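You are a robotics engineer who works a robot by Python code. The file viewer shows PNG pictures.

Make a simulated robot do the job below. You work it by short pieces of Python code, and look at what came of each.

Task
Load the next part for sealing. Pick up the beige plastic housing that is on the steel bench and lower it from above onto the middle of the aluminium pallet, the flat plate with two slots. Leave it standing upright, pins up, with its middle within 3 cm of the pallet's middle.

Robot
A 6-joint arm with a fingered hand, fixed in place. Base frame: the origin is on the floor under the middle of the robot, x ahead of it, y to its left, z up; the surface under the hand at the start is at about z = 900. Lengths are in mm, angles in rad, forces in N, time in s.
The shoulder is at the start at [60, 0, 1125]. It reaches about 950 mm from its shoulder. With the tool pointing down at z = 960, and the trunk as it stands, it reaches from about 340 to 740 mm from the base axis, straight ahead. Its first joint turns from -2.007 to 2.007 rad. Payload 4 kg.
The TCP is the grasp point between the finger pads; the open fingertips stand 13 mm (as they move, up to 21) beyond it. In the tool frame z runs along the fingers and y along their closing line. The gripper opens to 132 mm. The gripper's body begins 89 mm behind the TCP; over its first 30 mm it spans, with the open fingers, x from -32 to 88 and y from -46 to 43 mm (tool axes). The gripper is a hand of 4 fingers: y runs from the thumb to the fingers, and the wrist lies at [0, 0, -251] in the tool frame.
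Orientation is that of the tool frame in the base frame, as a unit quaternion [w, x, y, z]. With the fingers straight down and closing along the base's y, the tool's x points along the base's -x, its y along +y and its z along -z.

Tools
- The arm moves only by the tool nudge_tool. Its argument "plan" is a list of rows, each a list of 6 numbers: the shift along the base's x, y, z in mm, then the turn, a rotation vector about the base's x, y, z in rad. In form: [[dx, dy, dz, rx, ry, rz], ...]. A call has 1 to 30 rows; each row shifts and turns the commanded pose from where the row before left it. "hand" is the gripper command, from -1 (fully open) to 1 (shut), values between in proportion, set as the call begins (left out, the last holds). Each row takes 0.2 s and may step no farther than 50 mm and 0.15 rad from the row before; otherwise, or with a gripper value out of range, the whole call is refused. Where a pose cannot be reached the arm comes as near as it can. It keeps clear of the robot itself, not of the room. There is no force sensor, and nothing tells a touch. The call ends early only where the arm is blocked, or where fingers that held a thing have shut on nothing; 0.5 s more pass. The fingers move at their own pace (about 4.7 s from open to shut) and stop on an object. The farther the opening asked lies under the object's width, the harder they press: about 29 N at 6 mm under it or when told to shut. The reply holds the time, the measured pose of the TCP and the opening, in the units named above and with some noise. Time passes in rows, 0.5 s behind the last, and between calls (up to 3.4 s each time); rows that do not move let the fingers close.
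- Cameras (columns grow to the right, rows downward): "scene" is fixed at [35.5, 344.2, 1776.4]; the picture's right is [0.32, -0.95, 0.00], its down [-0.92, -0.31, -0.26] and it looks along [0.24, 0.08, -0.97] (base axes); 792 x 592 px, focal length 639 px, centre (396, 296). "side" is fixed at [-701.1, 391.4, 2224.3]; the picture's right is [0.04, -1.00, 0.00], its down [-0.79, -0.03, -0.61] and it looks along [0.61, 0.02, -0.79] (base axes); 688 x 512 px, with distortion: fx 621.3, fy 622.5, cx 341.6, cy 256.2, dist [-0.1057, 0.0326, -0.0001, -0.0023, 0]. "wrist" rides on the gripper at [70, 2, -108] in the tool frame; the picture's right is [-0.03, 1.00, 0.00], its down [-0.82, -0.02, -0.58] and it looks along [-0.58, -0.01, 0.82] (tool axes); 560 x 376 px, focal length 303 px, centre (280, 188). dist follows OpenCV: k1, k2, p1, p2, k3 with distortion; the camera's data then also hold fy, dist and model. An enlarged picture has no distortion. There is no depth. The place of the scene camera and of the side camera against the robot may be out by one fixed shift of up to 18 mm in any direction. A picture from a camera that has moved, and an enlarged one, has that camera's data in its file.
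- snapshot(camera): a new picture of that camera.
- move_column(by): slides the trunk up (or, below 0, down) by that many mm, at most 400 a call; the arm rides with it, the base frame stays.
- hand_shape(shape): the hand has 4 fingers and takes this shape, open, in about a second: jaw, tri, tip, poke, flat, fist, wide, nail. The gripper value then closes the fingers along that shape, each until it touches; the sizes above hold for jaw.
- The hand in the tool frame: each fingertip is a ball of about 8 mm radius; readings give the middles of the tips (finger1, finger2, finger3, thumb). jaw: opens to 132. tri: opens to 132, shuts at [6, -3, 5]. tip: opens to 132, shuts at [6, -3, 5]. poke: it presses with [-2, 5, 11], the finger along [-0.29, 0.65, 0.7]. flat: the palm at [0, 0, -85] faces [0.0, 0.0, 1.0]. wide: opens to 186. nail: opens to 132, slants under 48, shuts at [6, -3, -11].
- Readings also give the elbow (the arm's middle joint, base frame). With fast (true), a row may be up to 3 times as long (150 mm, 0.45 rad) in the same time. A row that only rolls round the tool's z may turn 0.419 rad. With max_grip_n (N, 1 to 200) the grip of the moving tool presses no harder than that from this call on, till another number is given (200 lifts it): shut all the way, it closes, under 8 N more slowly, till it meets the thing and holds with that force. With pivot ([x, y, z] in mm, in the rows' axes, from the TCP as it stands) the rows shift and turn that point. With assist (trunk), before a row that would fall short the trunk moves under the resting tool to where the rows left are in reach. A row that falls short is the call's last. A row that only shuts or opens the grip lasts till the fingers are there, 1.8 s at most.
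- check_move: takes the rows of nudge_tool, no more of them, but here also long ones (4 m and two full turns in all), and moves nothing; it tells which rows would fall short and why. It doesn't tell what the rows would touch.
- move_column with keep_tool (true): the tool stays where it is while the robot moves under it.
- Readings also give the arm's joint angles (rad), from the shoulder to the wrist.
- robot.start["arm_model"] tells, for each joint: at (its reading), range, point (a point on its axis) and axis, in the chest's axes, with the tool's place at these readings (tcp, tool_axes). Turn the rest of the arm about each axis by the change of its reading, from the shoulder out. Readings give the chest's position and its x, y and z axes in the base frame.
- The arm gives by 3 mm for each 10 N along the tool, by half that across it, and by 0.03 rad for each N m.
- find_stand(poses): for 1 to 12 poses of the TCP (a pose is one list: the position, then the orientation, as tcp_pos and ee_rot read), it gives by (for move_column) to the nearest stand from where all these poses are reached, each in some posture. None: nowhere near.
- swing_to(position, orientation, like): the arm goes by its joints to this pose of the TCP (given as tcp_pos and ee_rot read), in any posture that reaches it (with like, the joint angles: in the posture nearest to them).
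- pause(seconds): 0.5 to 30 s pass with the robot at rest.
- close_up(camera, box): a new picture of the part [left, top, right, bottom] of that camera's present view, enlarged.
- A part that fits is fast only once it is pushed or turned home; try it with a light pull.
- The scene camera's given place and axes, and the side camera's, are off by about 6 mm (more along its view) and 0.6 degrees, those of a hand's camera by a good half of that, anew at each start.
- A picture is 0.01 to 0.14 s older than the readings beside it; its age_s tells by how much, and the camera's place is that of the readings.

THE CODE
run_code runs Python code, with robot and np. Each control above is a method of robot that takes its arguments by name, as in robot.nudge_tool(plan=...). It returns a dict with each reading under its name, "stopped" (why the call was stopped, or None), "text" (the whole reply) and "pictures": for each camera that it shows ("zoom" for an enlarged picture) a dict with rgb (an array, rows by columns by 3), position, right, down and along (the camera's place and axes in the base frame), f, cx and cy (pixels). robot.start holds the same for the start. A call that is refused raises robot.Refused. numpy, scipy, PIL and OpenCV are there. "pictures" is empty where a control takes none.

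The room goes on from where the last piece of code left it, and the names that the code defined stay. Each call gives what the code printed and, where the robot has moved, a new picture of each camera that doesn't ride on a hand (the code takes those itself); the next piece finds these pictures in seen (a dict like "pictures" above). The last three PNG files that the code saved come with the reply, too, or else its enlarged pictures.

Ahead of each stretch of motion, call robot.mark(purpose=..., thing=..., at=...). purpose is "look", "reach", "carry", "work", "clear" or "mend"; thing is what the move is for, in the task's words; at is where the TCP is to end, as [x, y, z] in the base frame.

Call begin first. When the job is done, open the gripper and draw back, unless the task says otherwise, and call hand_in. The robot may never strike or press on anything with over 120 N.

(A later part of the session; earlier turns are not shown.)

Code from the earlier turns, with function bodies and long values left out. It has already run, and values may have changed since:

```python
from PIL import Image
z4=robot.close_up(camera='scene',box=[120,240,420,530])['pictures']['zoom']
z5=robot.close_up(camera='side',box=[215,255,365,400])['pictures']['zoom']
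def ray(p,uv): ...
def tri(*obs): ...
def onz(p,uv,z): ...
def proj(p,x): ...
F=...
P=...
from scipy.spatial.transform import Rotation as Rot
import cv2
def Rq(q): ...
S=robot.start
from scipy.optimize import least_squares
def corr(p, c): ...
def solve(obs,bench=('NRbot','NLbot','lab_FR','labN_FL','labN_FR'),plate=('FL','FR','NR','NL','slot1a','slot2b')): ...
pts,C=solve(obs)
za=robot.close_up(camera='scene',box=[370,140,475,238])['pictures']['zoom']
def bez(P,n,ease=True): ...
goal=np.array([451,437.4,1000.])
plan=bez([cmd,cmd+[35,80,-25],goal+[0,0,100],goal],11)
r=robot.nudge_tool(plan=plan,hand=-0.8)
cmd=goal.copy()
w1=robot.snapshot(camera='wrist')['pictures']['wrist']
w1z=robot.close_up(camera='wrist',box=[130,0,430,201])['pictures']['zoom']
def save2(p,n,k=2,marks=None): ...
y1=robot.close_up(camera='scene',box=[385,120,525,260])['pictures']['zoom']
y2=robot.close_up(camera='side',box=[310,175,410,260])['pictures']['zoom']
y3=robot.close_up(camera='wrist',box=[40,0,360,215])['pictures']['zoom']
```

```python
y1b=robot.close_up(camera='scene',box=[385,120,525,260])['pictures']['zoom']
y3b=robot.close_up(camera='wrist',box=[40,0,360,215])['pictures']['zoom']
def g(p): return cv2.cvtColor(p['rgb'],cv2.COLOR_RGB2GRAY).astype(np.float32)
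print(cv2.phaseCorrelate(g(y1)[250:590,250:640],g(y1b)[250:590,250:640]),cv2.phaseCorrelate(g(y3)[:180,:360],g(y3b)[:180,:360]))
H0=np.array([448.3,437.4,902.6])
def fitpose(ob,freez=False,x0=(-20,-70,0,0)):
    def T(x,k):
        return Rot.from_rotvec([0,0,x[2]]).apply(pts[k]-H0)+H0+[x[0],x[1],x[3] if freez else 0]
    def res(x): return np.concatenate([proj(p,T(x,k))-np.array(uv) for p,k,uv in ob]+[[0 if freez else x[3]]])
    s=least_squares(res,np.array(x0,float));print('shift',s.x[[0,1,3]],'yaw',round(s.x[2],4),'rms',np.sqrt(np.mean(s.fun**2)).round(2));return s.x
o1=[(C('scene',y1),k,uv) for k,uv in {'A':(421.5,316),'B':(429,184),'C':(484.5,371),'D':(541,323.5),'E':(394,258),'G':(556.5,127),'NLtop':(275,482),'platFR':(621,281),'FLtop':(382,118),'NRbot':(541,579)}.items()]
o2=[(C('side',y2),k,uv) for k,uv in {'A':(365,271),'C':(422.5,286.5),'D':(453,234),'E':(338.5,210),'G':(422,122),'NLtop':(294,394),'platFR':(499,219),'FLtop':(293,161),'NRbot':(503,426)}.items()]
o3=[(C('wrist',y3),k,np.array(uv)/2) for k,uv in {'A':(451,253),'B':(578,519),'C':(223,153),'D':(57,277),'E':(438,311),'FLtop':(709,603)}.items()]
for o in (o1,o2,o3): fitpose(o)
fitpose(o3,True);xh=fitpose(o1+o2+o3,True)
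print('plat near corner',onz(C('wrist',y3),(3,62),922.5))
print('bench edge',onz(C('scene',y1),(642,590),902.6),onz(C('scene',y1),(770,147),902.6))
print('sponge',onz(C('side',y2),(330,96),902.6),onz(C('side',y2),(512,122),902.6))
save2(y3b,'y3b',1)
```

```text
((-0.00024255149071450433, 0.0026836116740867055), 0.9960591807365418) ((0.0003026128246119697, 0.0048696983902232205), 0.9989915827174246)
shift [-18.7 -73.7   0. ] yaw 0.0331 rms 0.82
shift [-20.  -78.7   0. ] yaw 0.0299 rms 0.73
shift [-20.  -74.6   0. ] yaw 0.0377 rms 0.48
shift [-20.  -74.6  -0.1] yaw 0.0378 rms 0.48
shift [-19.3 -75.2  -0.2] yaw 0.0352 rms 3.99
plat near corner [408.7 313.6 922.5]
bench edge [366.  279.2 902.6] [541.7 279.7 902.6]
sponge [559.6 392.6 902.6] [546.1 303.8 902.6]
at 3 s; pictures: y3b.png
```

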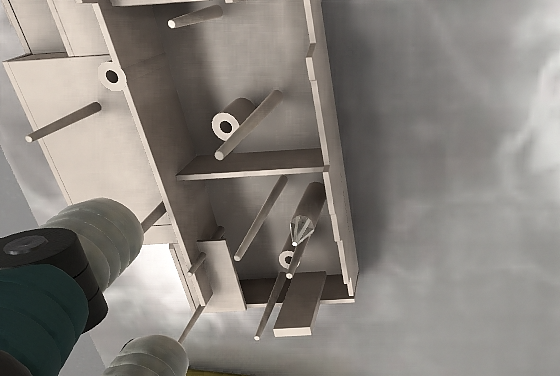

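```python
yaw=0.041
G=np.array([432.5,363.0,919.])
robot.mark(purpose='reach',thing='beige plastic housing',at=G.tolist())
goal=np.array([G[0],G[1],975.])
plan=np.array(bez([cmd,cmd+[-12,-48,0],goal+[0,0,25],goal],6))
L=np.linalg.norm(plan[:,:3],axis=1);plan[:,5]=yaw*L/L.sum()
r=robot.nudge_tool(plan=plan.tolist());cmd=goal.copy()
print(r['text'])
w2=robot.snapshot(camera='wrist')['pictures']['wrist']
def Th(x,k): return Rot.from_rotvec([0,0,x[2]]).apply(pts[k]-H0)+H0+[x[0],x[1],x[3]]
xh=np.array([-20,-74.6,.0377,0])
save2(w2,'w2',marks=[proj(C('wrist',w2),Th(xh,k)) for k in F])
for k in F: print(k,2*proj(C('wrist',w2),Th(xh,k)))
```

```text
time: 4.6
tcp_pos: [433.9, 363.0, 974.9]
ee_rot: [0.001, -0.02, 1.0, 0.002]
opening: 117.7
shape: jaw
fingertips: [[18.5, 67.1, 5.2], [-18.6, 67.6, 4.4], [-17.3, -67.5, 5.3], [17.7, -68.3, 5.0]]
joint angles: [-0.771, 0.682, 0.0, 1.635, 0.002, 0.819, -0.84]
elbow: [255.5, 191.5, 1404.6]
joints allow a turn about the tool's z of: [3.84, -2.094]
trunk travel left (down, up): [-832.0, 158.0]
chest position: [0.2, 0.4, 1124.0]
chest axes: [[1.0, 0.0, -0.0001], [0.0, 1.0, 0.0], [0.0001, 0.0, 1.0]]
A [599.  233.6]
B [627.7 380.9]
C [494.  178.3]
NLtop [ 765.2 -120.9]
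NRtop [295.  -93.4]
D [424.6 265.8]
E [678.2 300.7]
G [509.9 492.3]
platFR [386.9 341.3]
FLtop [693.9 426.9]
at 5 s; pictures: scene, side, w2.png
```

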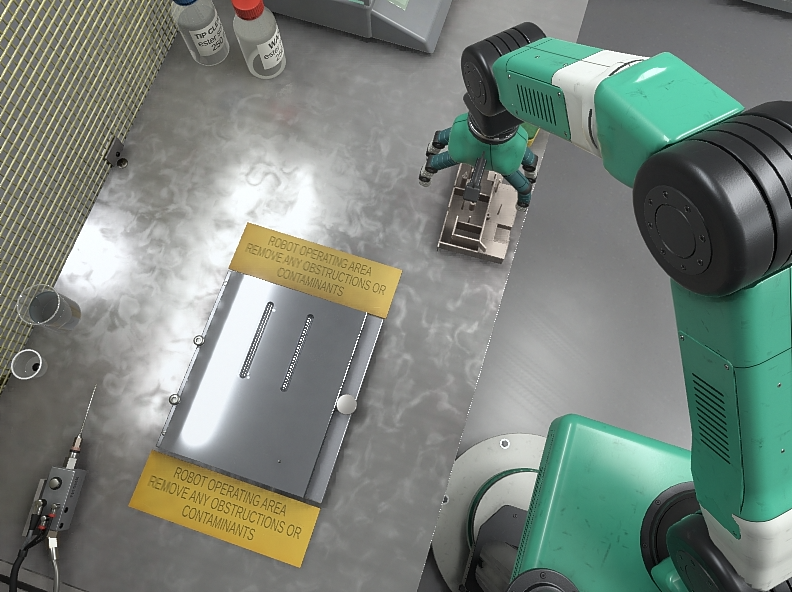

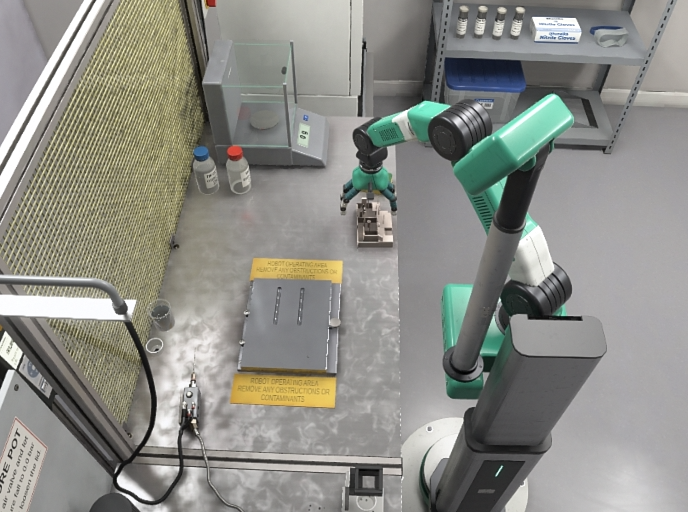

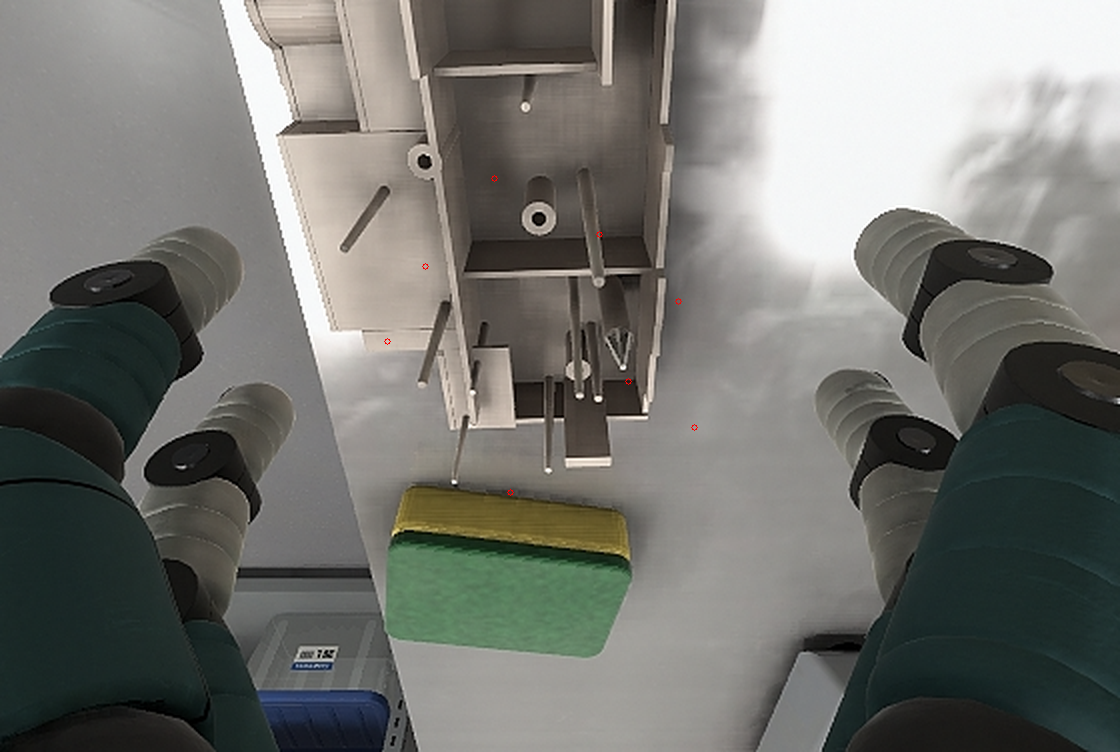

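```python
o=[(C('wrist',w2),k,np.array(uv)/2) for k,uv in {'A':(539,218),'C':(424,161),'D':(344,248),'E':(598,283),'G':(454,483),'platFR':(330,330),'FLtop':(648,418)}.items()]
xh=fitpose(o,True)
s=robot.snapshot(camera='wrist');print(s['text']);w3=s['pictures']['wrist']
print(cv2.phaseCorrelate(g(w2)[:240,140:340],g(w3)[:240,140:340]))
w3z=robot.close_up(camera='wrist',box=[60,10,420,252])['pictures']['zoom']
save2(w3z,'w3z',marks=[proj(C('wrist',w3z),Th(xh,k)) for k in F])
y4=robot.close_up(camera='scene',box=[400,140,560,280])['pictures']['zoom']
save2(y4,'y4',1,marks=[proj(C('scene',y4),Th(xh,k)) for k in F])
```

```text
shift [-23.8 -90.7  -0.1] yaw 0.0398 rms 0.27
taken
((0.003968784235411249, 0.00519559447910467), 0.997929963250955)
at 5 s; pictures: w3z.png, y4.png
```

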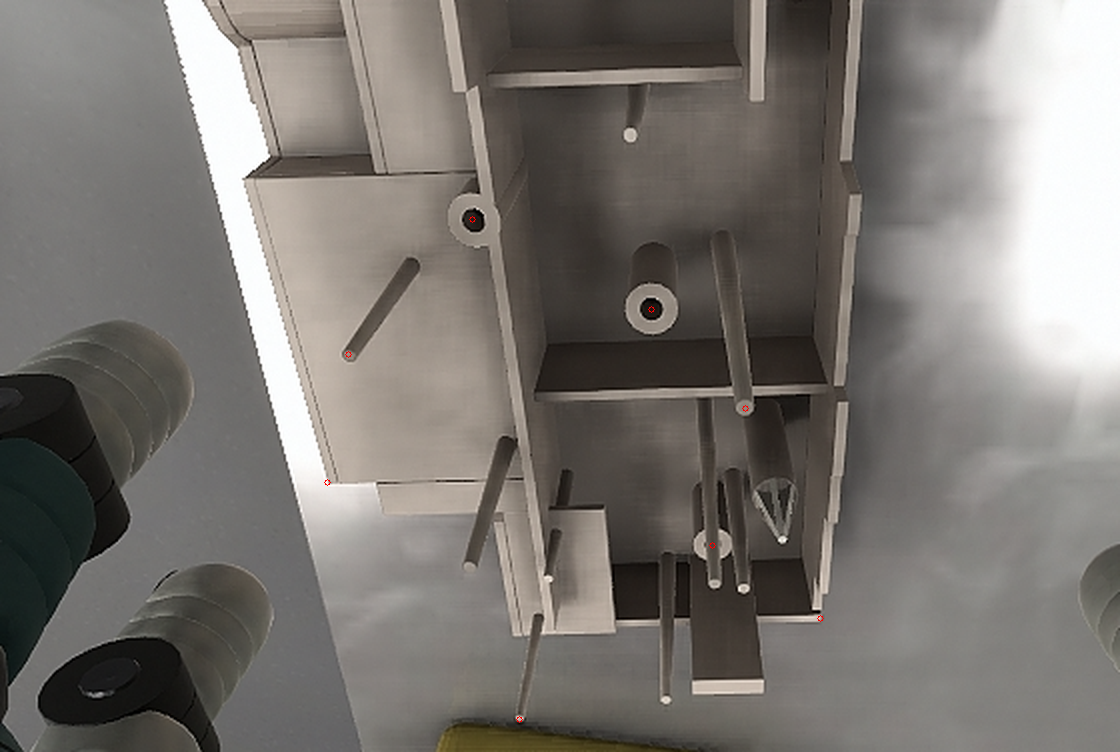

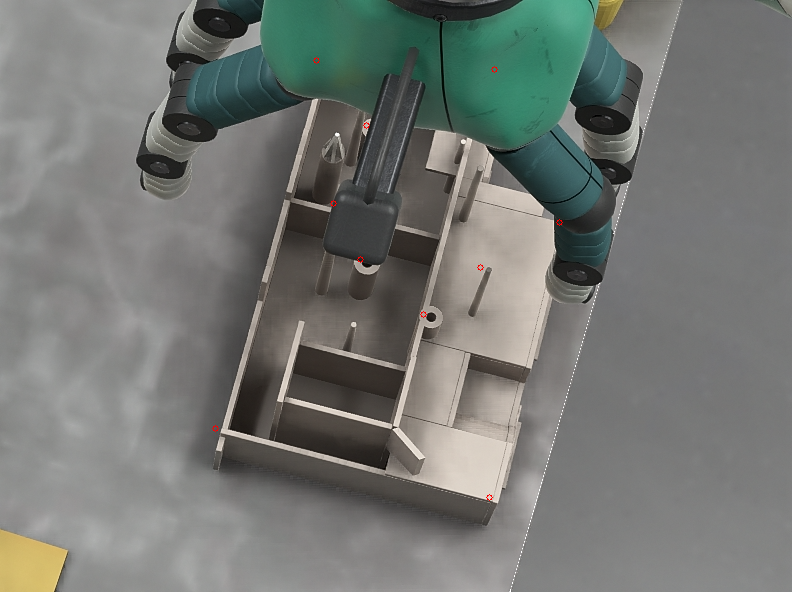

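```python
G=np.array([428.0,346.0,918.5])
robot.mark(purpose='reach',thing='beige plastic housing',at=G.tolist())
plan=bez([cmd,cmd+[-4,-15,-10],G+[0,0,35],G],6)
r=robot.nudge_tool(plan=plan);cmd=G.copy()
print(r['text'])
w4=robot.snapshot(camera='wrist')['pictures']['wrist']
save2(w4,'w4',marks=[proj(C('wrist',w4),Th(xh,k)) for k in F])
y5=robot.close_up(camera='side',box=[320,170,430,255])['pictures']['zoom'];save2(y5,'y5',1)
```

```text
time: 6.0
tcp_pos: [428.1, 346.5, 918.7]
ee_rot: [0.0, -0.02, 1.0, 0.001]
opening: 117.7
shape: jaw
fingertips: [[18.5, 67.1, 5.2], [-18.6, 67.6, 4.4], [-17.3, -67.5, 5.3], [17.7, -68.3, 5.0]]
joint angles: [-0.752, 0.749, 0.0, 1.742, 0.002, 0.649, -0.859]
elbow: [273.0, 200.4, 1382.0]
joints allow a turn about the tool's z of: [3.84, -2.094]
trunk travel left (down, up): [-832.0, 158.0]
chest position: [0.2, 0.5, 1124.0]
chest axes: [[1.0, 0.0, -0.0001], [0.0, 1.0, -0.0001], [0.0001, 0.0001, 1.0]]
at 6 s; pictures: scene, side, w4.png, y5.png
```

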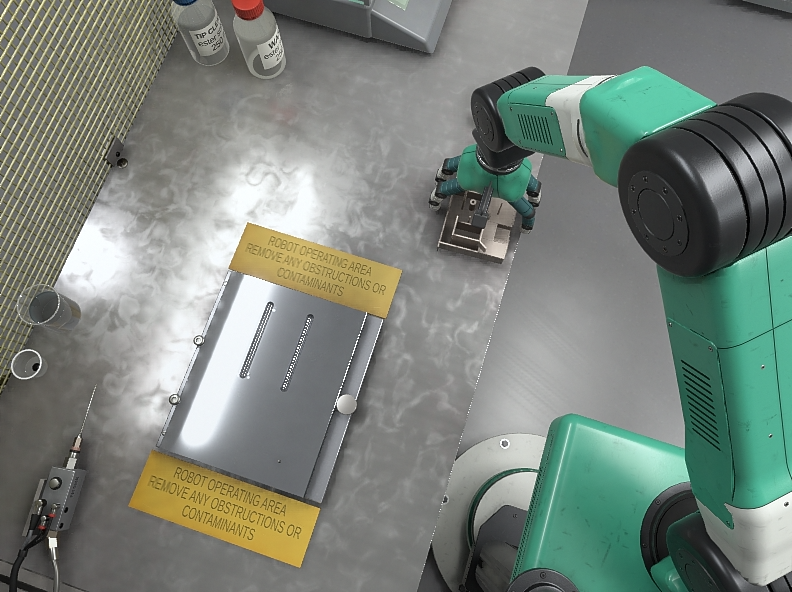

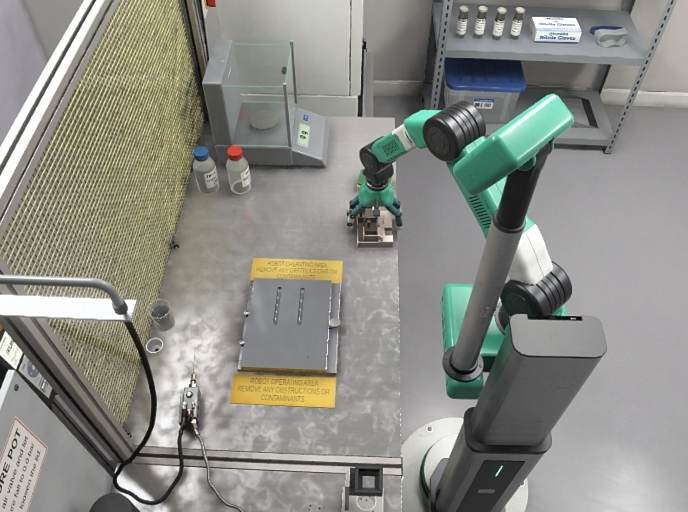

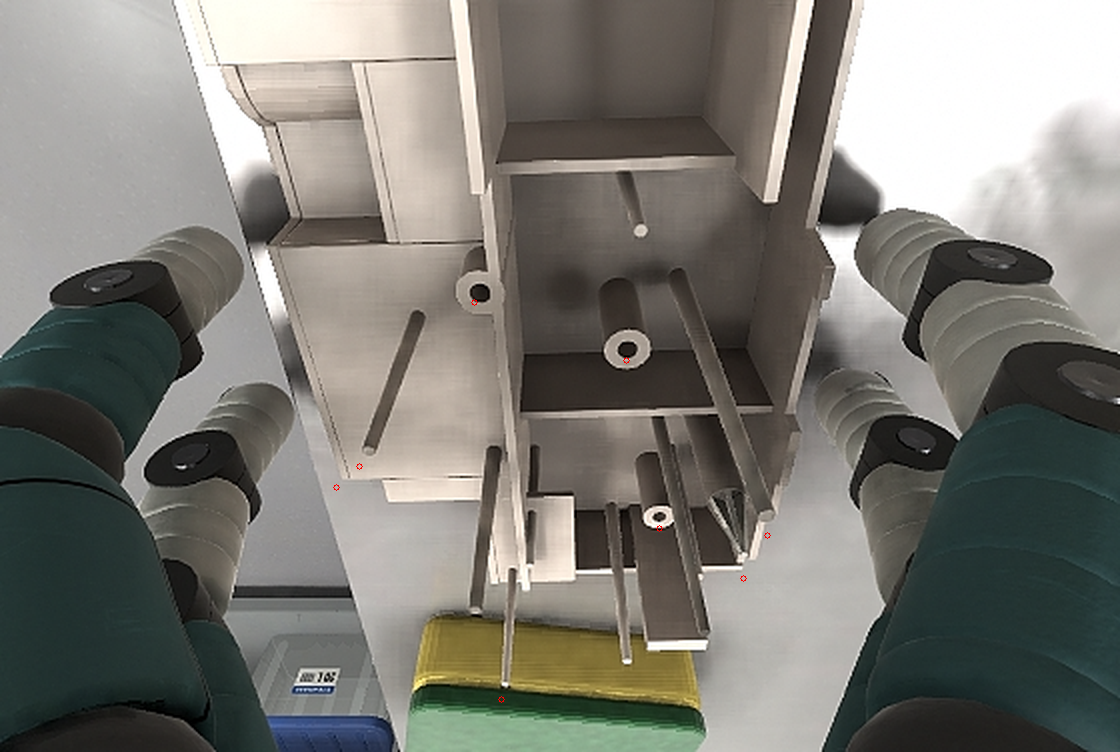

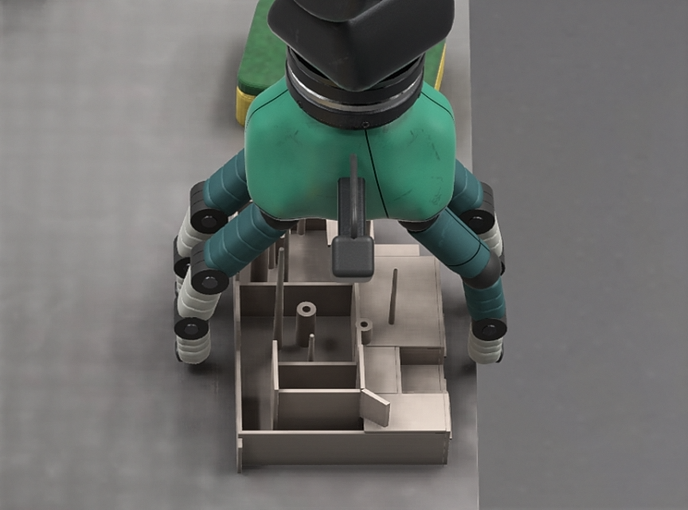

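```python
w5=robot.snapshot(camera='wrist')['pictures']['wrist']
print(w4['position'],w5['position'],w2['position'],cv2.phaseCorrelate(g(w4)[:300,140:400],g(w5)[:300,140:400]))
U={'A':(627,349),'B':(659,516.5),'C':(480,292),'D':(369,451),'E':(767,516),'G':(506,686),'platFR':(340,478),'FLtop':(742,569)}
x5=fitpose([(C('wrist',w4),k,np.array(uv)/2) for k,uv in U.items()],True)
save2(w5,'w5',marks=[proj(C('wrist',w5),Th(xh,k)) for k in F])
```

```text
[ 359.5  344.9 1025.6] [ 359.5  344.9 1025.6] [ 364.4  362.  1084. ] ((-0.0035990685839237813, -7.100368583223826e-05), 0.997343309732131)
shift [-24.2 -90.1  -2.7] yaw 0.0391 rms 0.46
at 6 s; pictures: w5.png
```

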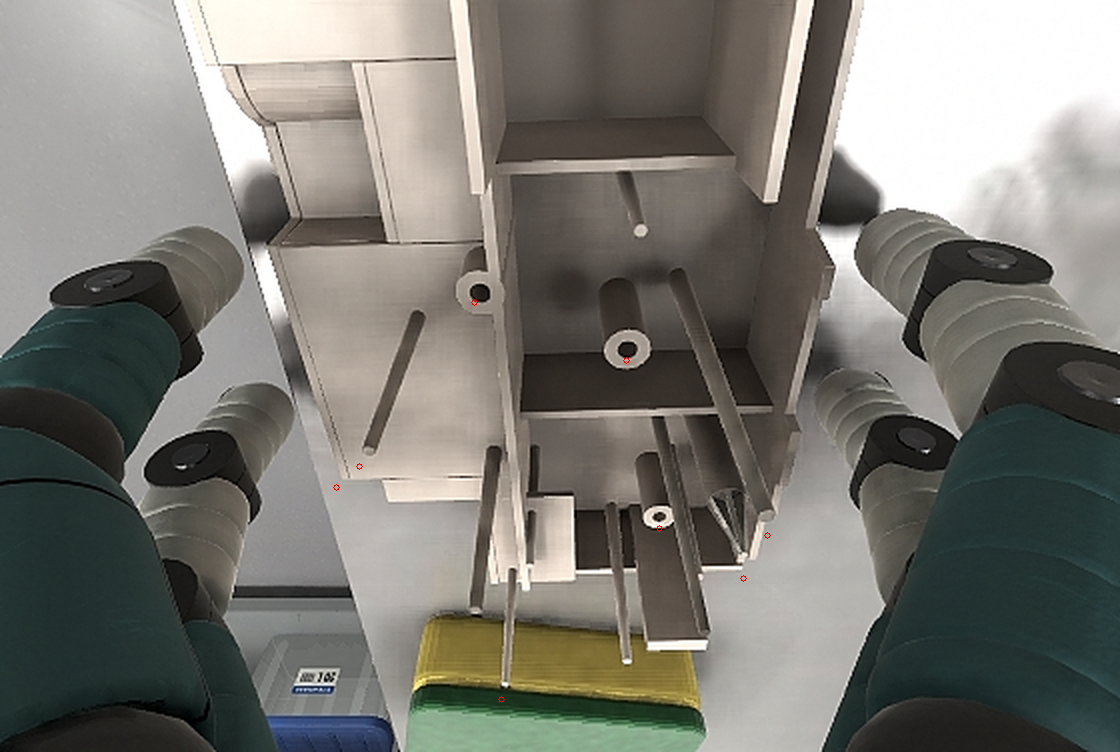

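```python
robot.mark(purpose='reach',thing='beige plastic housing',at=[428,346,917])
r=robot.nudge_tool(plan=[[0,0,-1.5,0,0,0],[0]*6,[0]*6],hand=1,max_grip_n=20);cmd=cmd+[0,0,-1.5]
print(r['text'])
w6=robot.snapshot(camera='wrist')['pictures']['wrist'];save2(w6,'w6')
y6=robot.close_up(camera='side',box=[320,170,430,255])['pictures']['zoom'];save2(y6,'y6',1)
```

```text
time: 7.1
tcp_pos: [427.8, 345.6, 916.2]
ee_rot: [0.001, -0.02, 1.0, 0.002]
opening: 96.4
shape: jaw
fingertips: [[18.4, 55.2, 5.1], [-17.3, 54.8, 4.1], [-18.1, -55.6, 5.0], [18.3, -56.6, 4.9]]
joint angles: [-0.752, 0.75, 0.0, 1.742, 0.002, 0.646, -0.857]
elbow: [272.5, 200.1, 1384.9]
joints allow a turn about the tool's z of: [3.84, -2.094]
trunk travel left (down, up): [-832.0, 158.0]
chest position: [0.1, 0.4, 1124.0]
chest axes: [[1.0, 0.0, 0.0], [0.0, 1.0, 0.0], [0.0, 0.0, 1.0]]
at 7 s; pictures: scene, side, w6.png, y6.png
```

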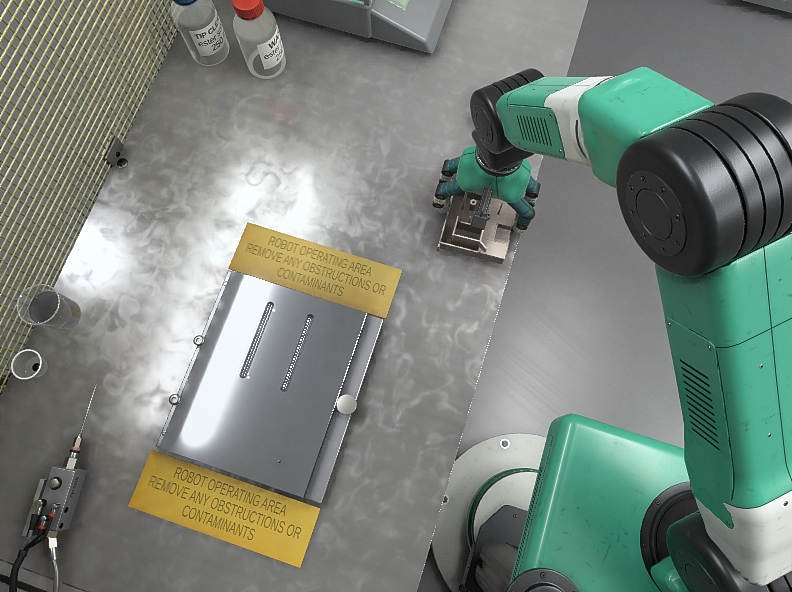

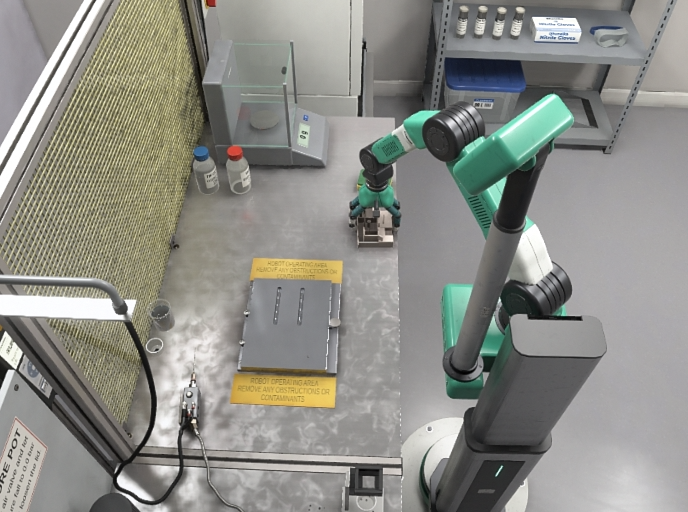

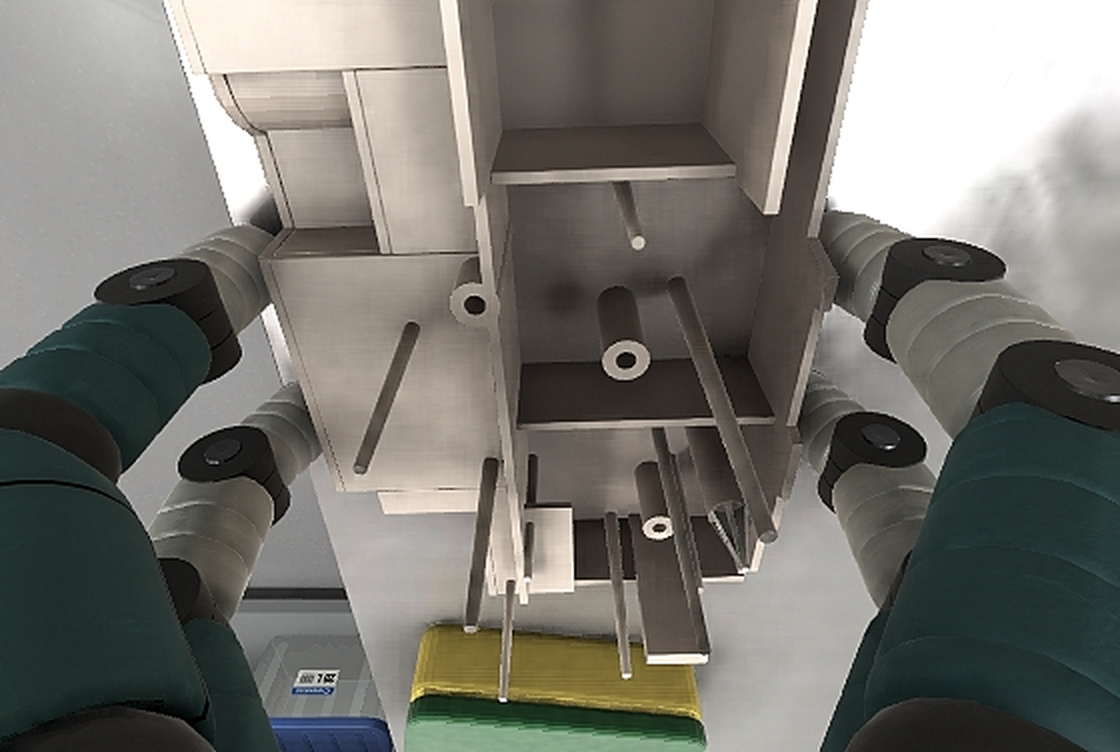

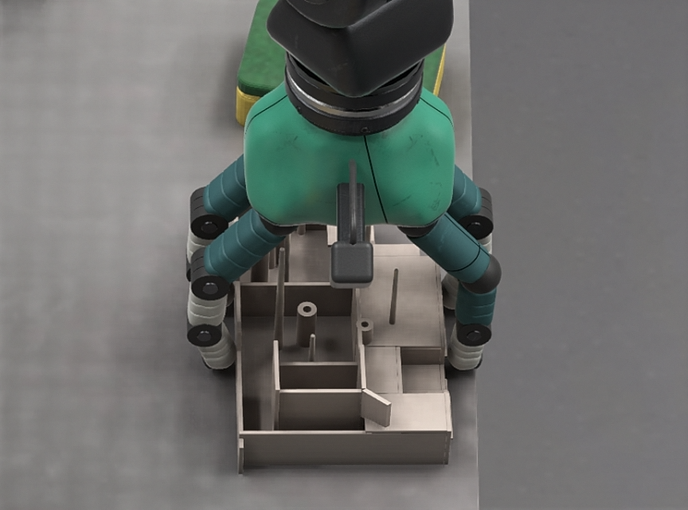

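```python
mid=np.mean([pts[k] for k in ('FL','FR','NL','NR')],axis=0);print(mid)
Pl=np.array([mid[0]+4,mid[1]-0.5,937.5])
robot.mark(purpose='carry',thing='beige plastic housing',at=Pl.tolist())
goal=np.array([Pl[0],Pl[1],975.])
plan=np.array(bez([cmd,cmd+[0,0,70],cmd+[-10,10,135],goal+[30,-18,70],goal+[0,0,50],goal],20))
L=np.linalg.norm(plan[:,:2],axis=1);plan[:,5]=-0.039*L/L.sum()
print(np.linalg.norm(plan[:,:3],axis=1))
ck=robot.check_move(plan=plan.tolist())['text'];print(ck)
if 'every row is in reach' in ck:
    r=robot.nudge_tool(plan=plan.tolist());cmd=goal.copy()
    print(r['text'])
    w7=robot.snapshot(camera='wrist')['pictures']['wrist'];save2(w7,'w7')
    y7=robot.close_up(camera='side',box=[215,255,365,400])['pictures']['zoom'];save2(y7,'y7',1)
    y8=robot.close_up(camera='scene',box=[120,240,420,530])['pictures']['zoom'];save2(y8,'y8',1)
```

```text
[ 93.  552.2 923.4]
[ 2.9  8.6 14.1 19.2 23.9 28.  31.5 34.1 35.9 36.8 36.8 35.9 34.1 31.5
 28.1 24.  19.2 14.   8.6  2.9]
every row is in reach
fingertips at the last pose, as now bent (base frame): [[79.0, 606.0, 970.0], [115.0, 606.0, 970.0], [115.0, 496.0, 970.0], [79.0, 495.0, 970.0]]
time: 11.5
tcp_pos: [95.1, 551.4, 975.8]
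ee_rot: [0.002, -0.001, 1.0, 0.0]
opening: 90.0
shape: jaw
fingertips: [[18.2, 52.3, 5.5], [-18.0, 51.1, 5.5], [-17.9, -55.6, 4.8], [19.8, -55.1, 5.8]]
joint angles: [-1.506, 0.756, 0.0, 1.482, -0.003, 0.904, -0.065]
elbow: [79.8, 294.3, 1382.2]
joints allow a turn about the tool's z of: [2.967, -2.793]
trunk travel left (down, up): [-832.0, 158.0]
chest position: [0.1, 0.5, 1124.0]
chest axes: [[1.0, 0.0, 0.0], [0.0, 1.0, 0.0], [0.0, 0.0, 1.0]]
at 12 s; pictures: scene, side, w7.png, y7.png, y8.png
```

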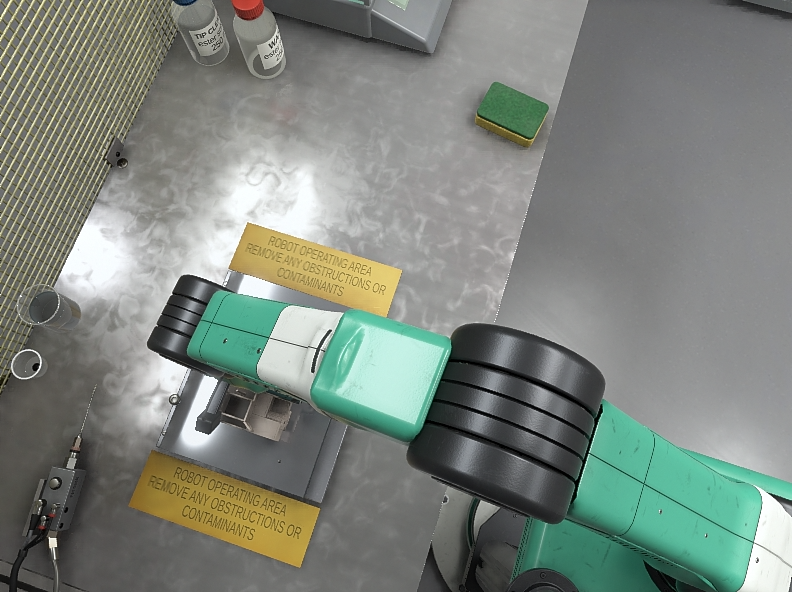

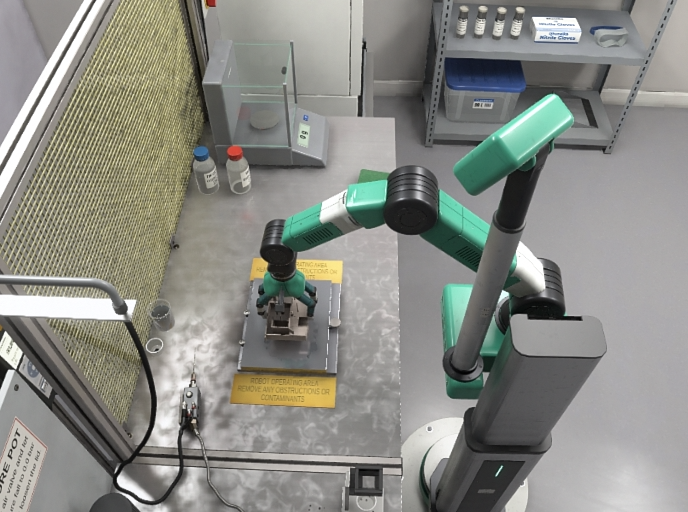

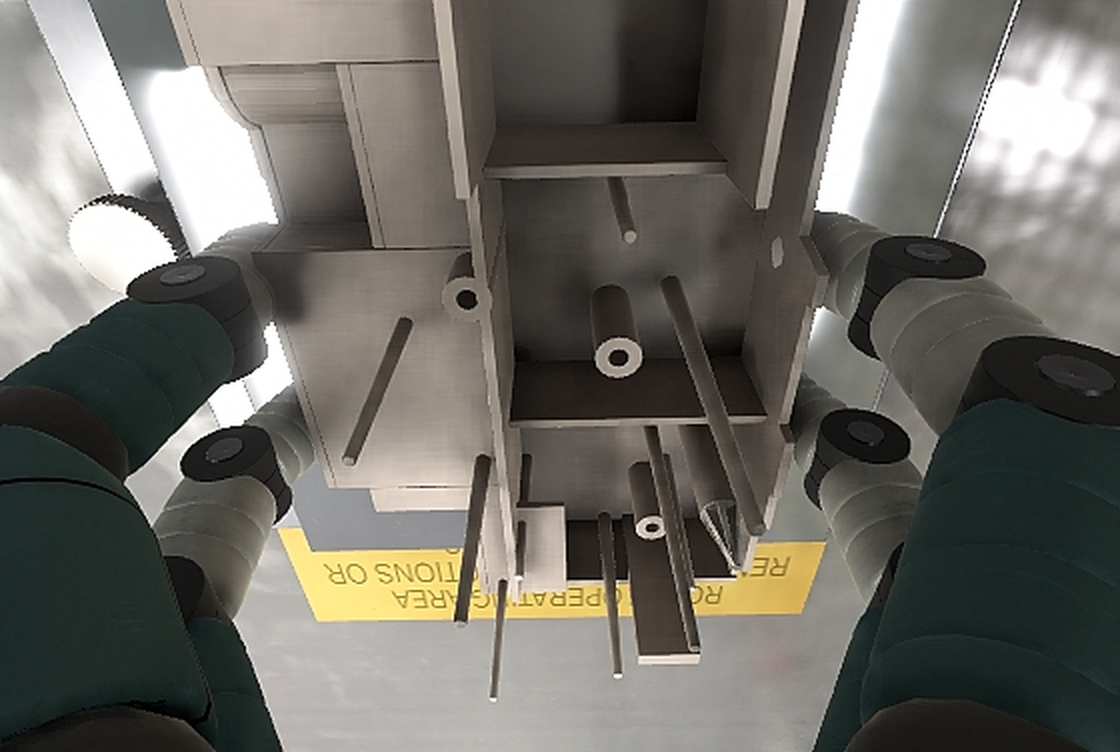

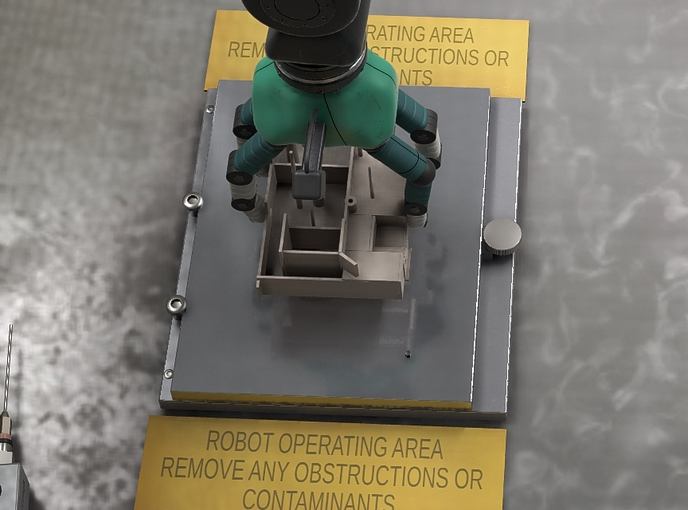

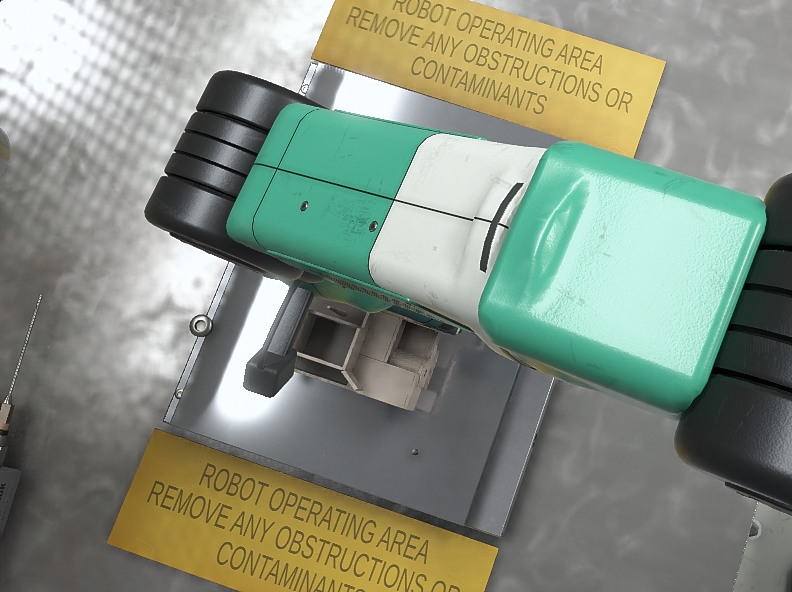

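```python
W=C('wrist',w7)
for k,uv in {'FR':(312,551),'lab_FR':(318,621),'knob':(121,246)}.items():
    uv=np.array(uv)/2
    print(k,pts[k],2*proj(W,pts[k]),*tri((W,uv),(C('scene',z4),P[k][0]),(C('side',z5),P[k][1])),*tri((W,uv),(C('scene',z4),P[k][0])))
print('lab FL',*tri((W,(806/2,614/2)),(C('side',z5),(217,10)),(C('scene',S['pictures']['scene']),(247.5,222.5))))
U={'A':(618,357),'B':(650,527),'C':(466,299),'D':(348,460),'E':(756,530),'G':(493,699),'platFR':(331,487),'FLtop':(735,579)}
x7=fitpose([(W,k,np.array(uv)/2) for k,uv in U.items()],True,x0=(-355,115,0,57));print('housing bottom middle',H0+x7[[0,1,3]])
U={'A':(625,360),'B':(658,527),'C':(473,304),'D':(360,470),'E':(768,537),'G':(503,699),'platFR':(337,490),'FLtop':(743,580)}
x6=fitpose([(C('wrist',w6),k,np.array(uv)/2) for k,uv in U.items()],True);print('at grasp',H0+x6[[0,1,3]],w6['position'],w7['position'])
```

```text
FR [220.3 452.6 923.6] [304.9 555.2] [221.5 453.2 921.2] [1.  1.2 1.6] [220.8 453.7 920.8] [0.7 0.7]
lab_FR [301.  426.8 902.6] [311.2 626.3] [303.1 427.4 898.6] [0.9 1.1 1.2] [302.4 427.8 898.5] [0.7 0.7]
knob [ 93.6 437.7 927.2] [115.8 258.3] [ 93.3 437.9 924.7] [1.9 0.6 1.5] [ 92.9 437.9 923.3] [1.1 1.1]
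lab FL [300.9 668.4 900.9] [2.8 1.6 1.2]
shift [-356.9  113.5   56.8] yaw -0.003 rms 0.83
housing bottom middle [ 91.4 550.9 959.4]
shift [-24.6 -91.2   0.2] yaw 0.0443 rms 0.46
at grasp [423.7 346.2 902.8] [ 358.3  344.1 1025.7] [  26.6  553.1 1082.6]
at 12 s; pictures: none, as the robot has not moved
```

```python
Pl=np.array([cmd[0]+1,cmd[1]+1,936.0])
robot.mark(purpose='carry',thing='beige plastic housing',at=Pl.tolist())
d=Pl-cmd
plan=[list(d*f)+[0,0,0] for f in (.16,.27,.24,.16,.09,.05,.03)]
r=robot.nudge_tool(plan=[[float(a) for a in p] for p in plan]);cmd=Pl.copy()
print(r['text'])
w8=robot.snapshot(camera='wrist')['pictures']['wrist'];save2(w8,'w8')
y9=robot.close_up(camera='side',box=[235,280,345,365])['pictures']['zoom'];save2(y9,'y9',2)
print(cv2.phaseCorrelate(g(w7)[60:280,170:390],g(w8)[60:280,170:390]))
```

```text
time: 13.0
tcp_pos: [97.1, 553.3, 940.9]
ee_rot: [-0.001, -0.001, 1.0, 0.001]
opening: 89.9
shape: jaw
fingertips: [[18.2, 52.3, 5.5], [-18.0, 51.1, 5.5], [-17.9, -55.6, 4.8], [19.8, -55.1, 5.8]]
joint angles: [-1.503, 0.81, 0.0, 1.501, 0.0, 0.831, -0.07]
elbow: [78.4, 308.5, 1368.1]
joints allow a turn about the tool's z of: [2.967, -2.793]
trunk travel left (down, up): [-832.0, 158.0]
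chest position: [-0.8, -0.3, 1125.7]
chest axes: [[1.0, 0.0, 0.0003], [0.0, 1.0, 0.0006], [-0.0003, -0.0006, 1.0]]
((0.3393544626467815, 0.8136381218254911), 0.9284673623167439)
at 13 s; pictures: scene, side, w8.png, y9.png
```

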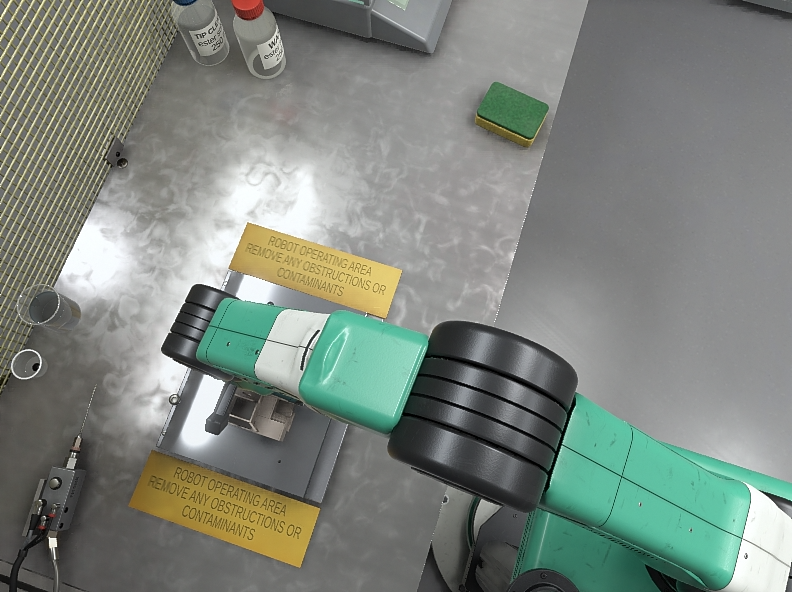

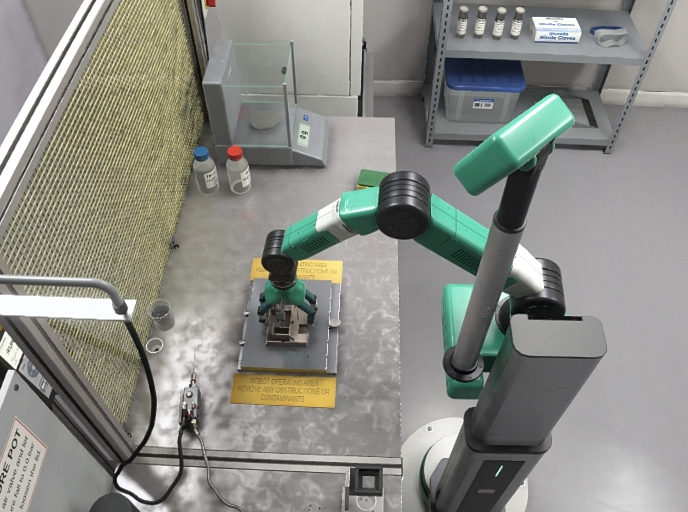

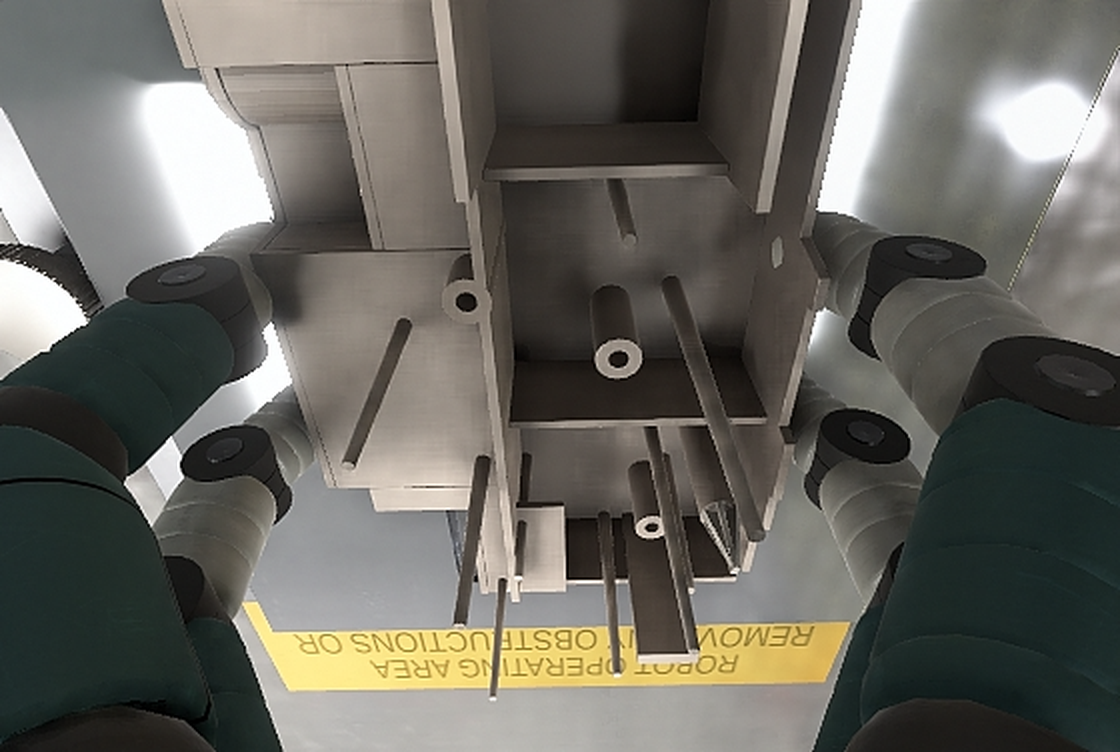

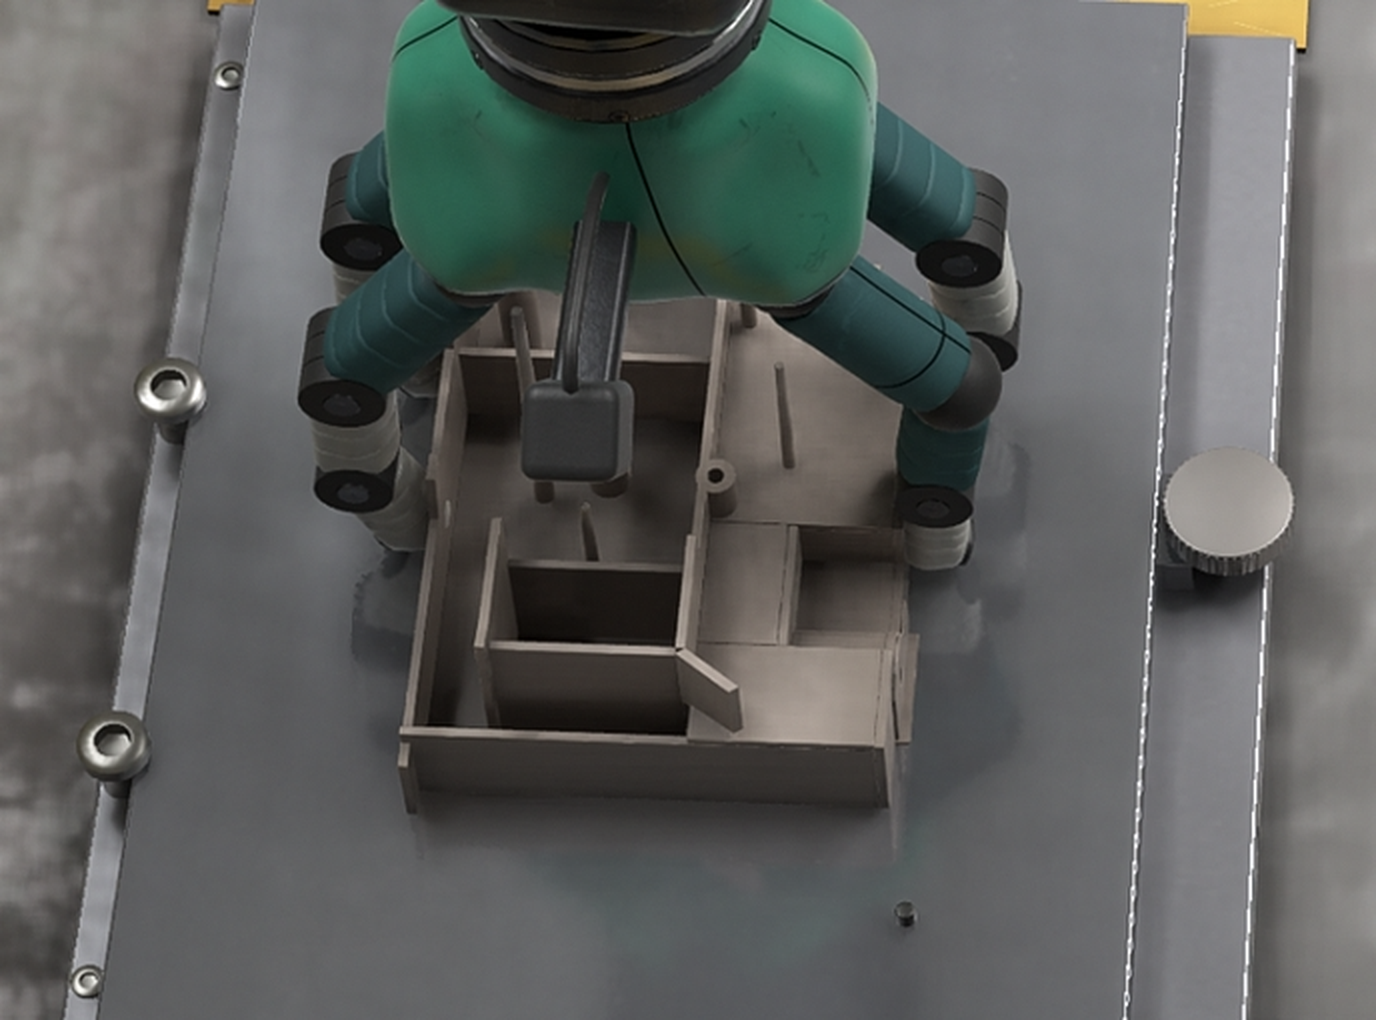

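```python
end=np.array([cmd[0],cmd[1],1120.])
robot.mark(purpose='clear',thing='beige plastic housing',at=end.tolist())
r=robot.nudge_tool(plan=[[0,0,4,0,0,0],[0]*6,[0]*6],hand=-0.85);cmd=cmd+[0,0,4]
print(r['tcp_pos'],r['opening'],r['fingertips'],r['stopped'])
if r['opening']>106 and min(abs(t[1]) for t in r['fingertips'])>59:
    r=robot.nudge_tool(plan=bez([cmd,end],9));cmd=end.copy()
    print(r['text'])
w9=robot.snapshot(camera='wrist')['pictures']['wrist'];save2(w9,'w9')
ya=robot.close_up(camera='side',box=[215,255,365,400])['pictures']['zoom'];save2(ya,'ya',2)
yb=robot.close_up(camera='scene',box=[120,240,420,530])['pictures']['zoom'];save2(yb,'yb',1)
```

```text
[99.4, 554.2, 940.1] 118.4 [[17.8, 70.9, 4.9], [-17.8, 70.6, 4.9], [-17.7, -69.9, 4.6], [18.3, -69.1, 4.9]] None
time: 16.4
tcp_pos: [97.5, 553.9, 1121.0]
ee_rot: [0.0, -0.001, 1.0, 0.0]
opening: 121.9
shape: jaw
fingertips: [[18.1, 69.0, 5.7], [-18.5, 69.3, 4.3], [-18.0, -68.5, 4.7], [18.3, -69.2, 5.2]]
joint angles: [-1.503, 0.616, 0.0, 1.239, -0.002, 1.286, -0.068]
elbow: [77.3, 254.8, 1422.0]
joints allow a turn about the tool's z of: [2.967, -2.793]
trunk travel left (down, up): [-832.0, 158.0]
chest position: [0.8, 0.2, 1124.7]
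chest axes: [[1.0, 0.0, 0.0], [0.0, 1.0, 0.0], [0.0, 0.0, 1.0]]
at 16 s; pictures: scene, side, w9.png, ya.png, yb.png
```

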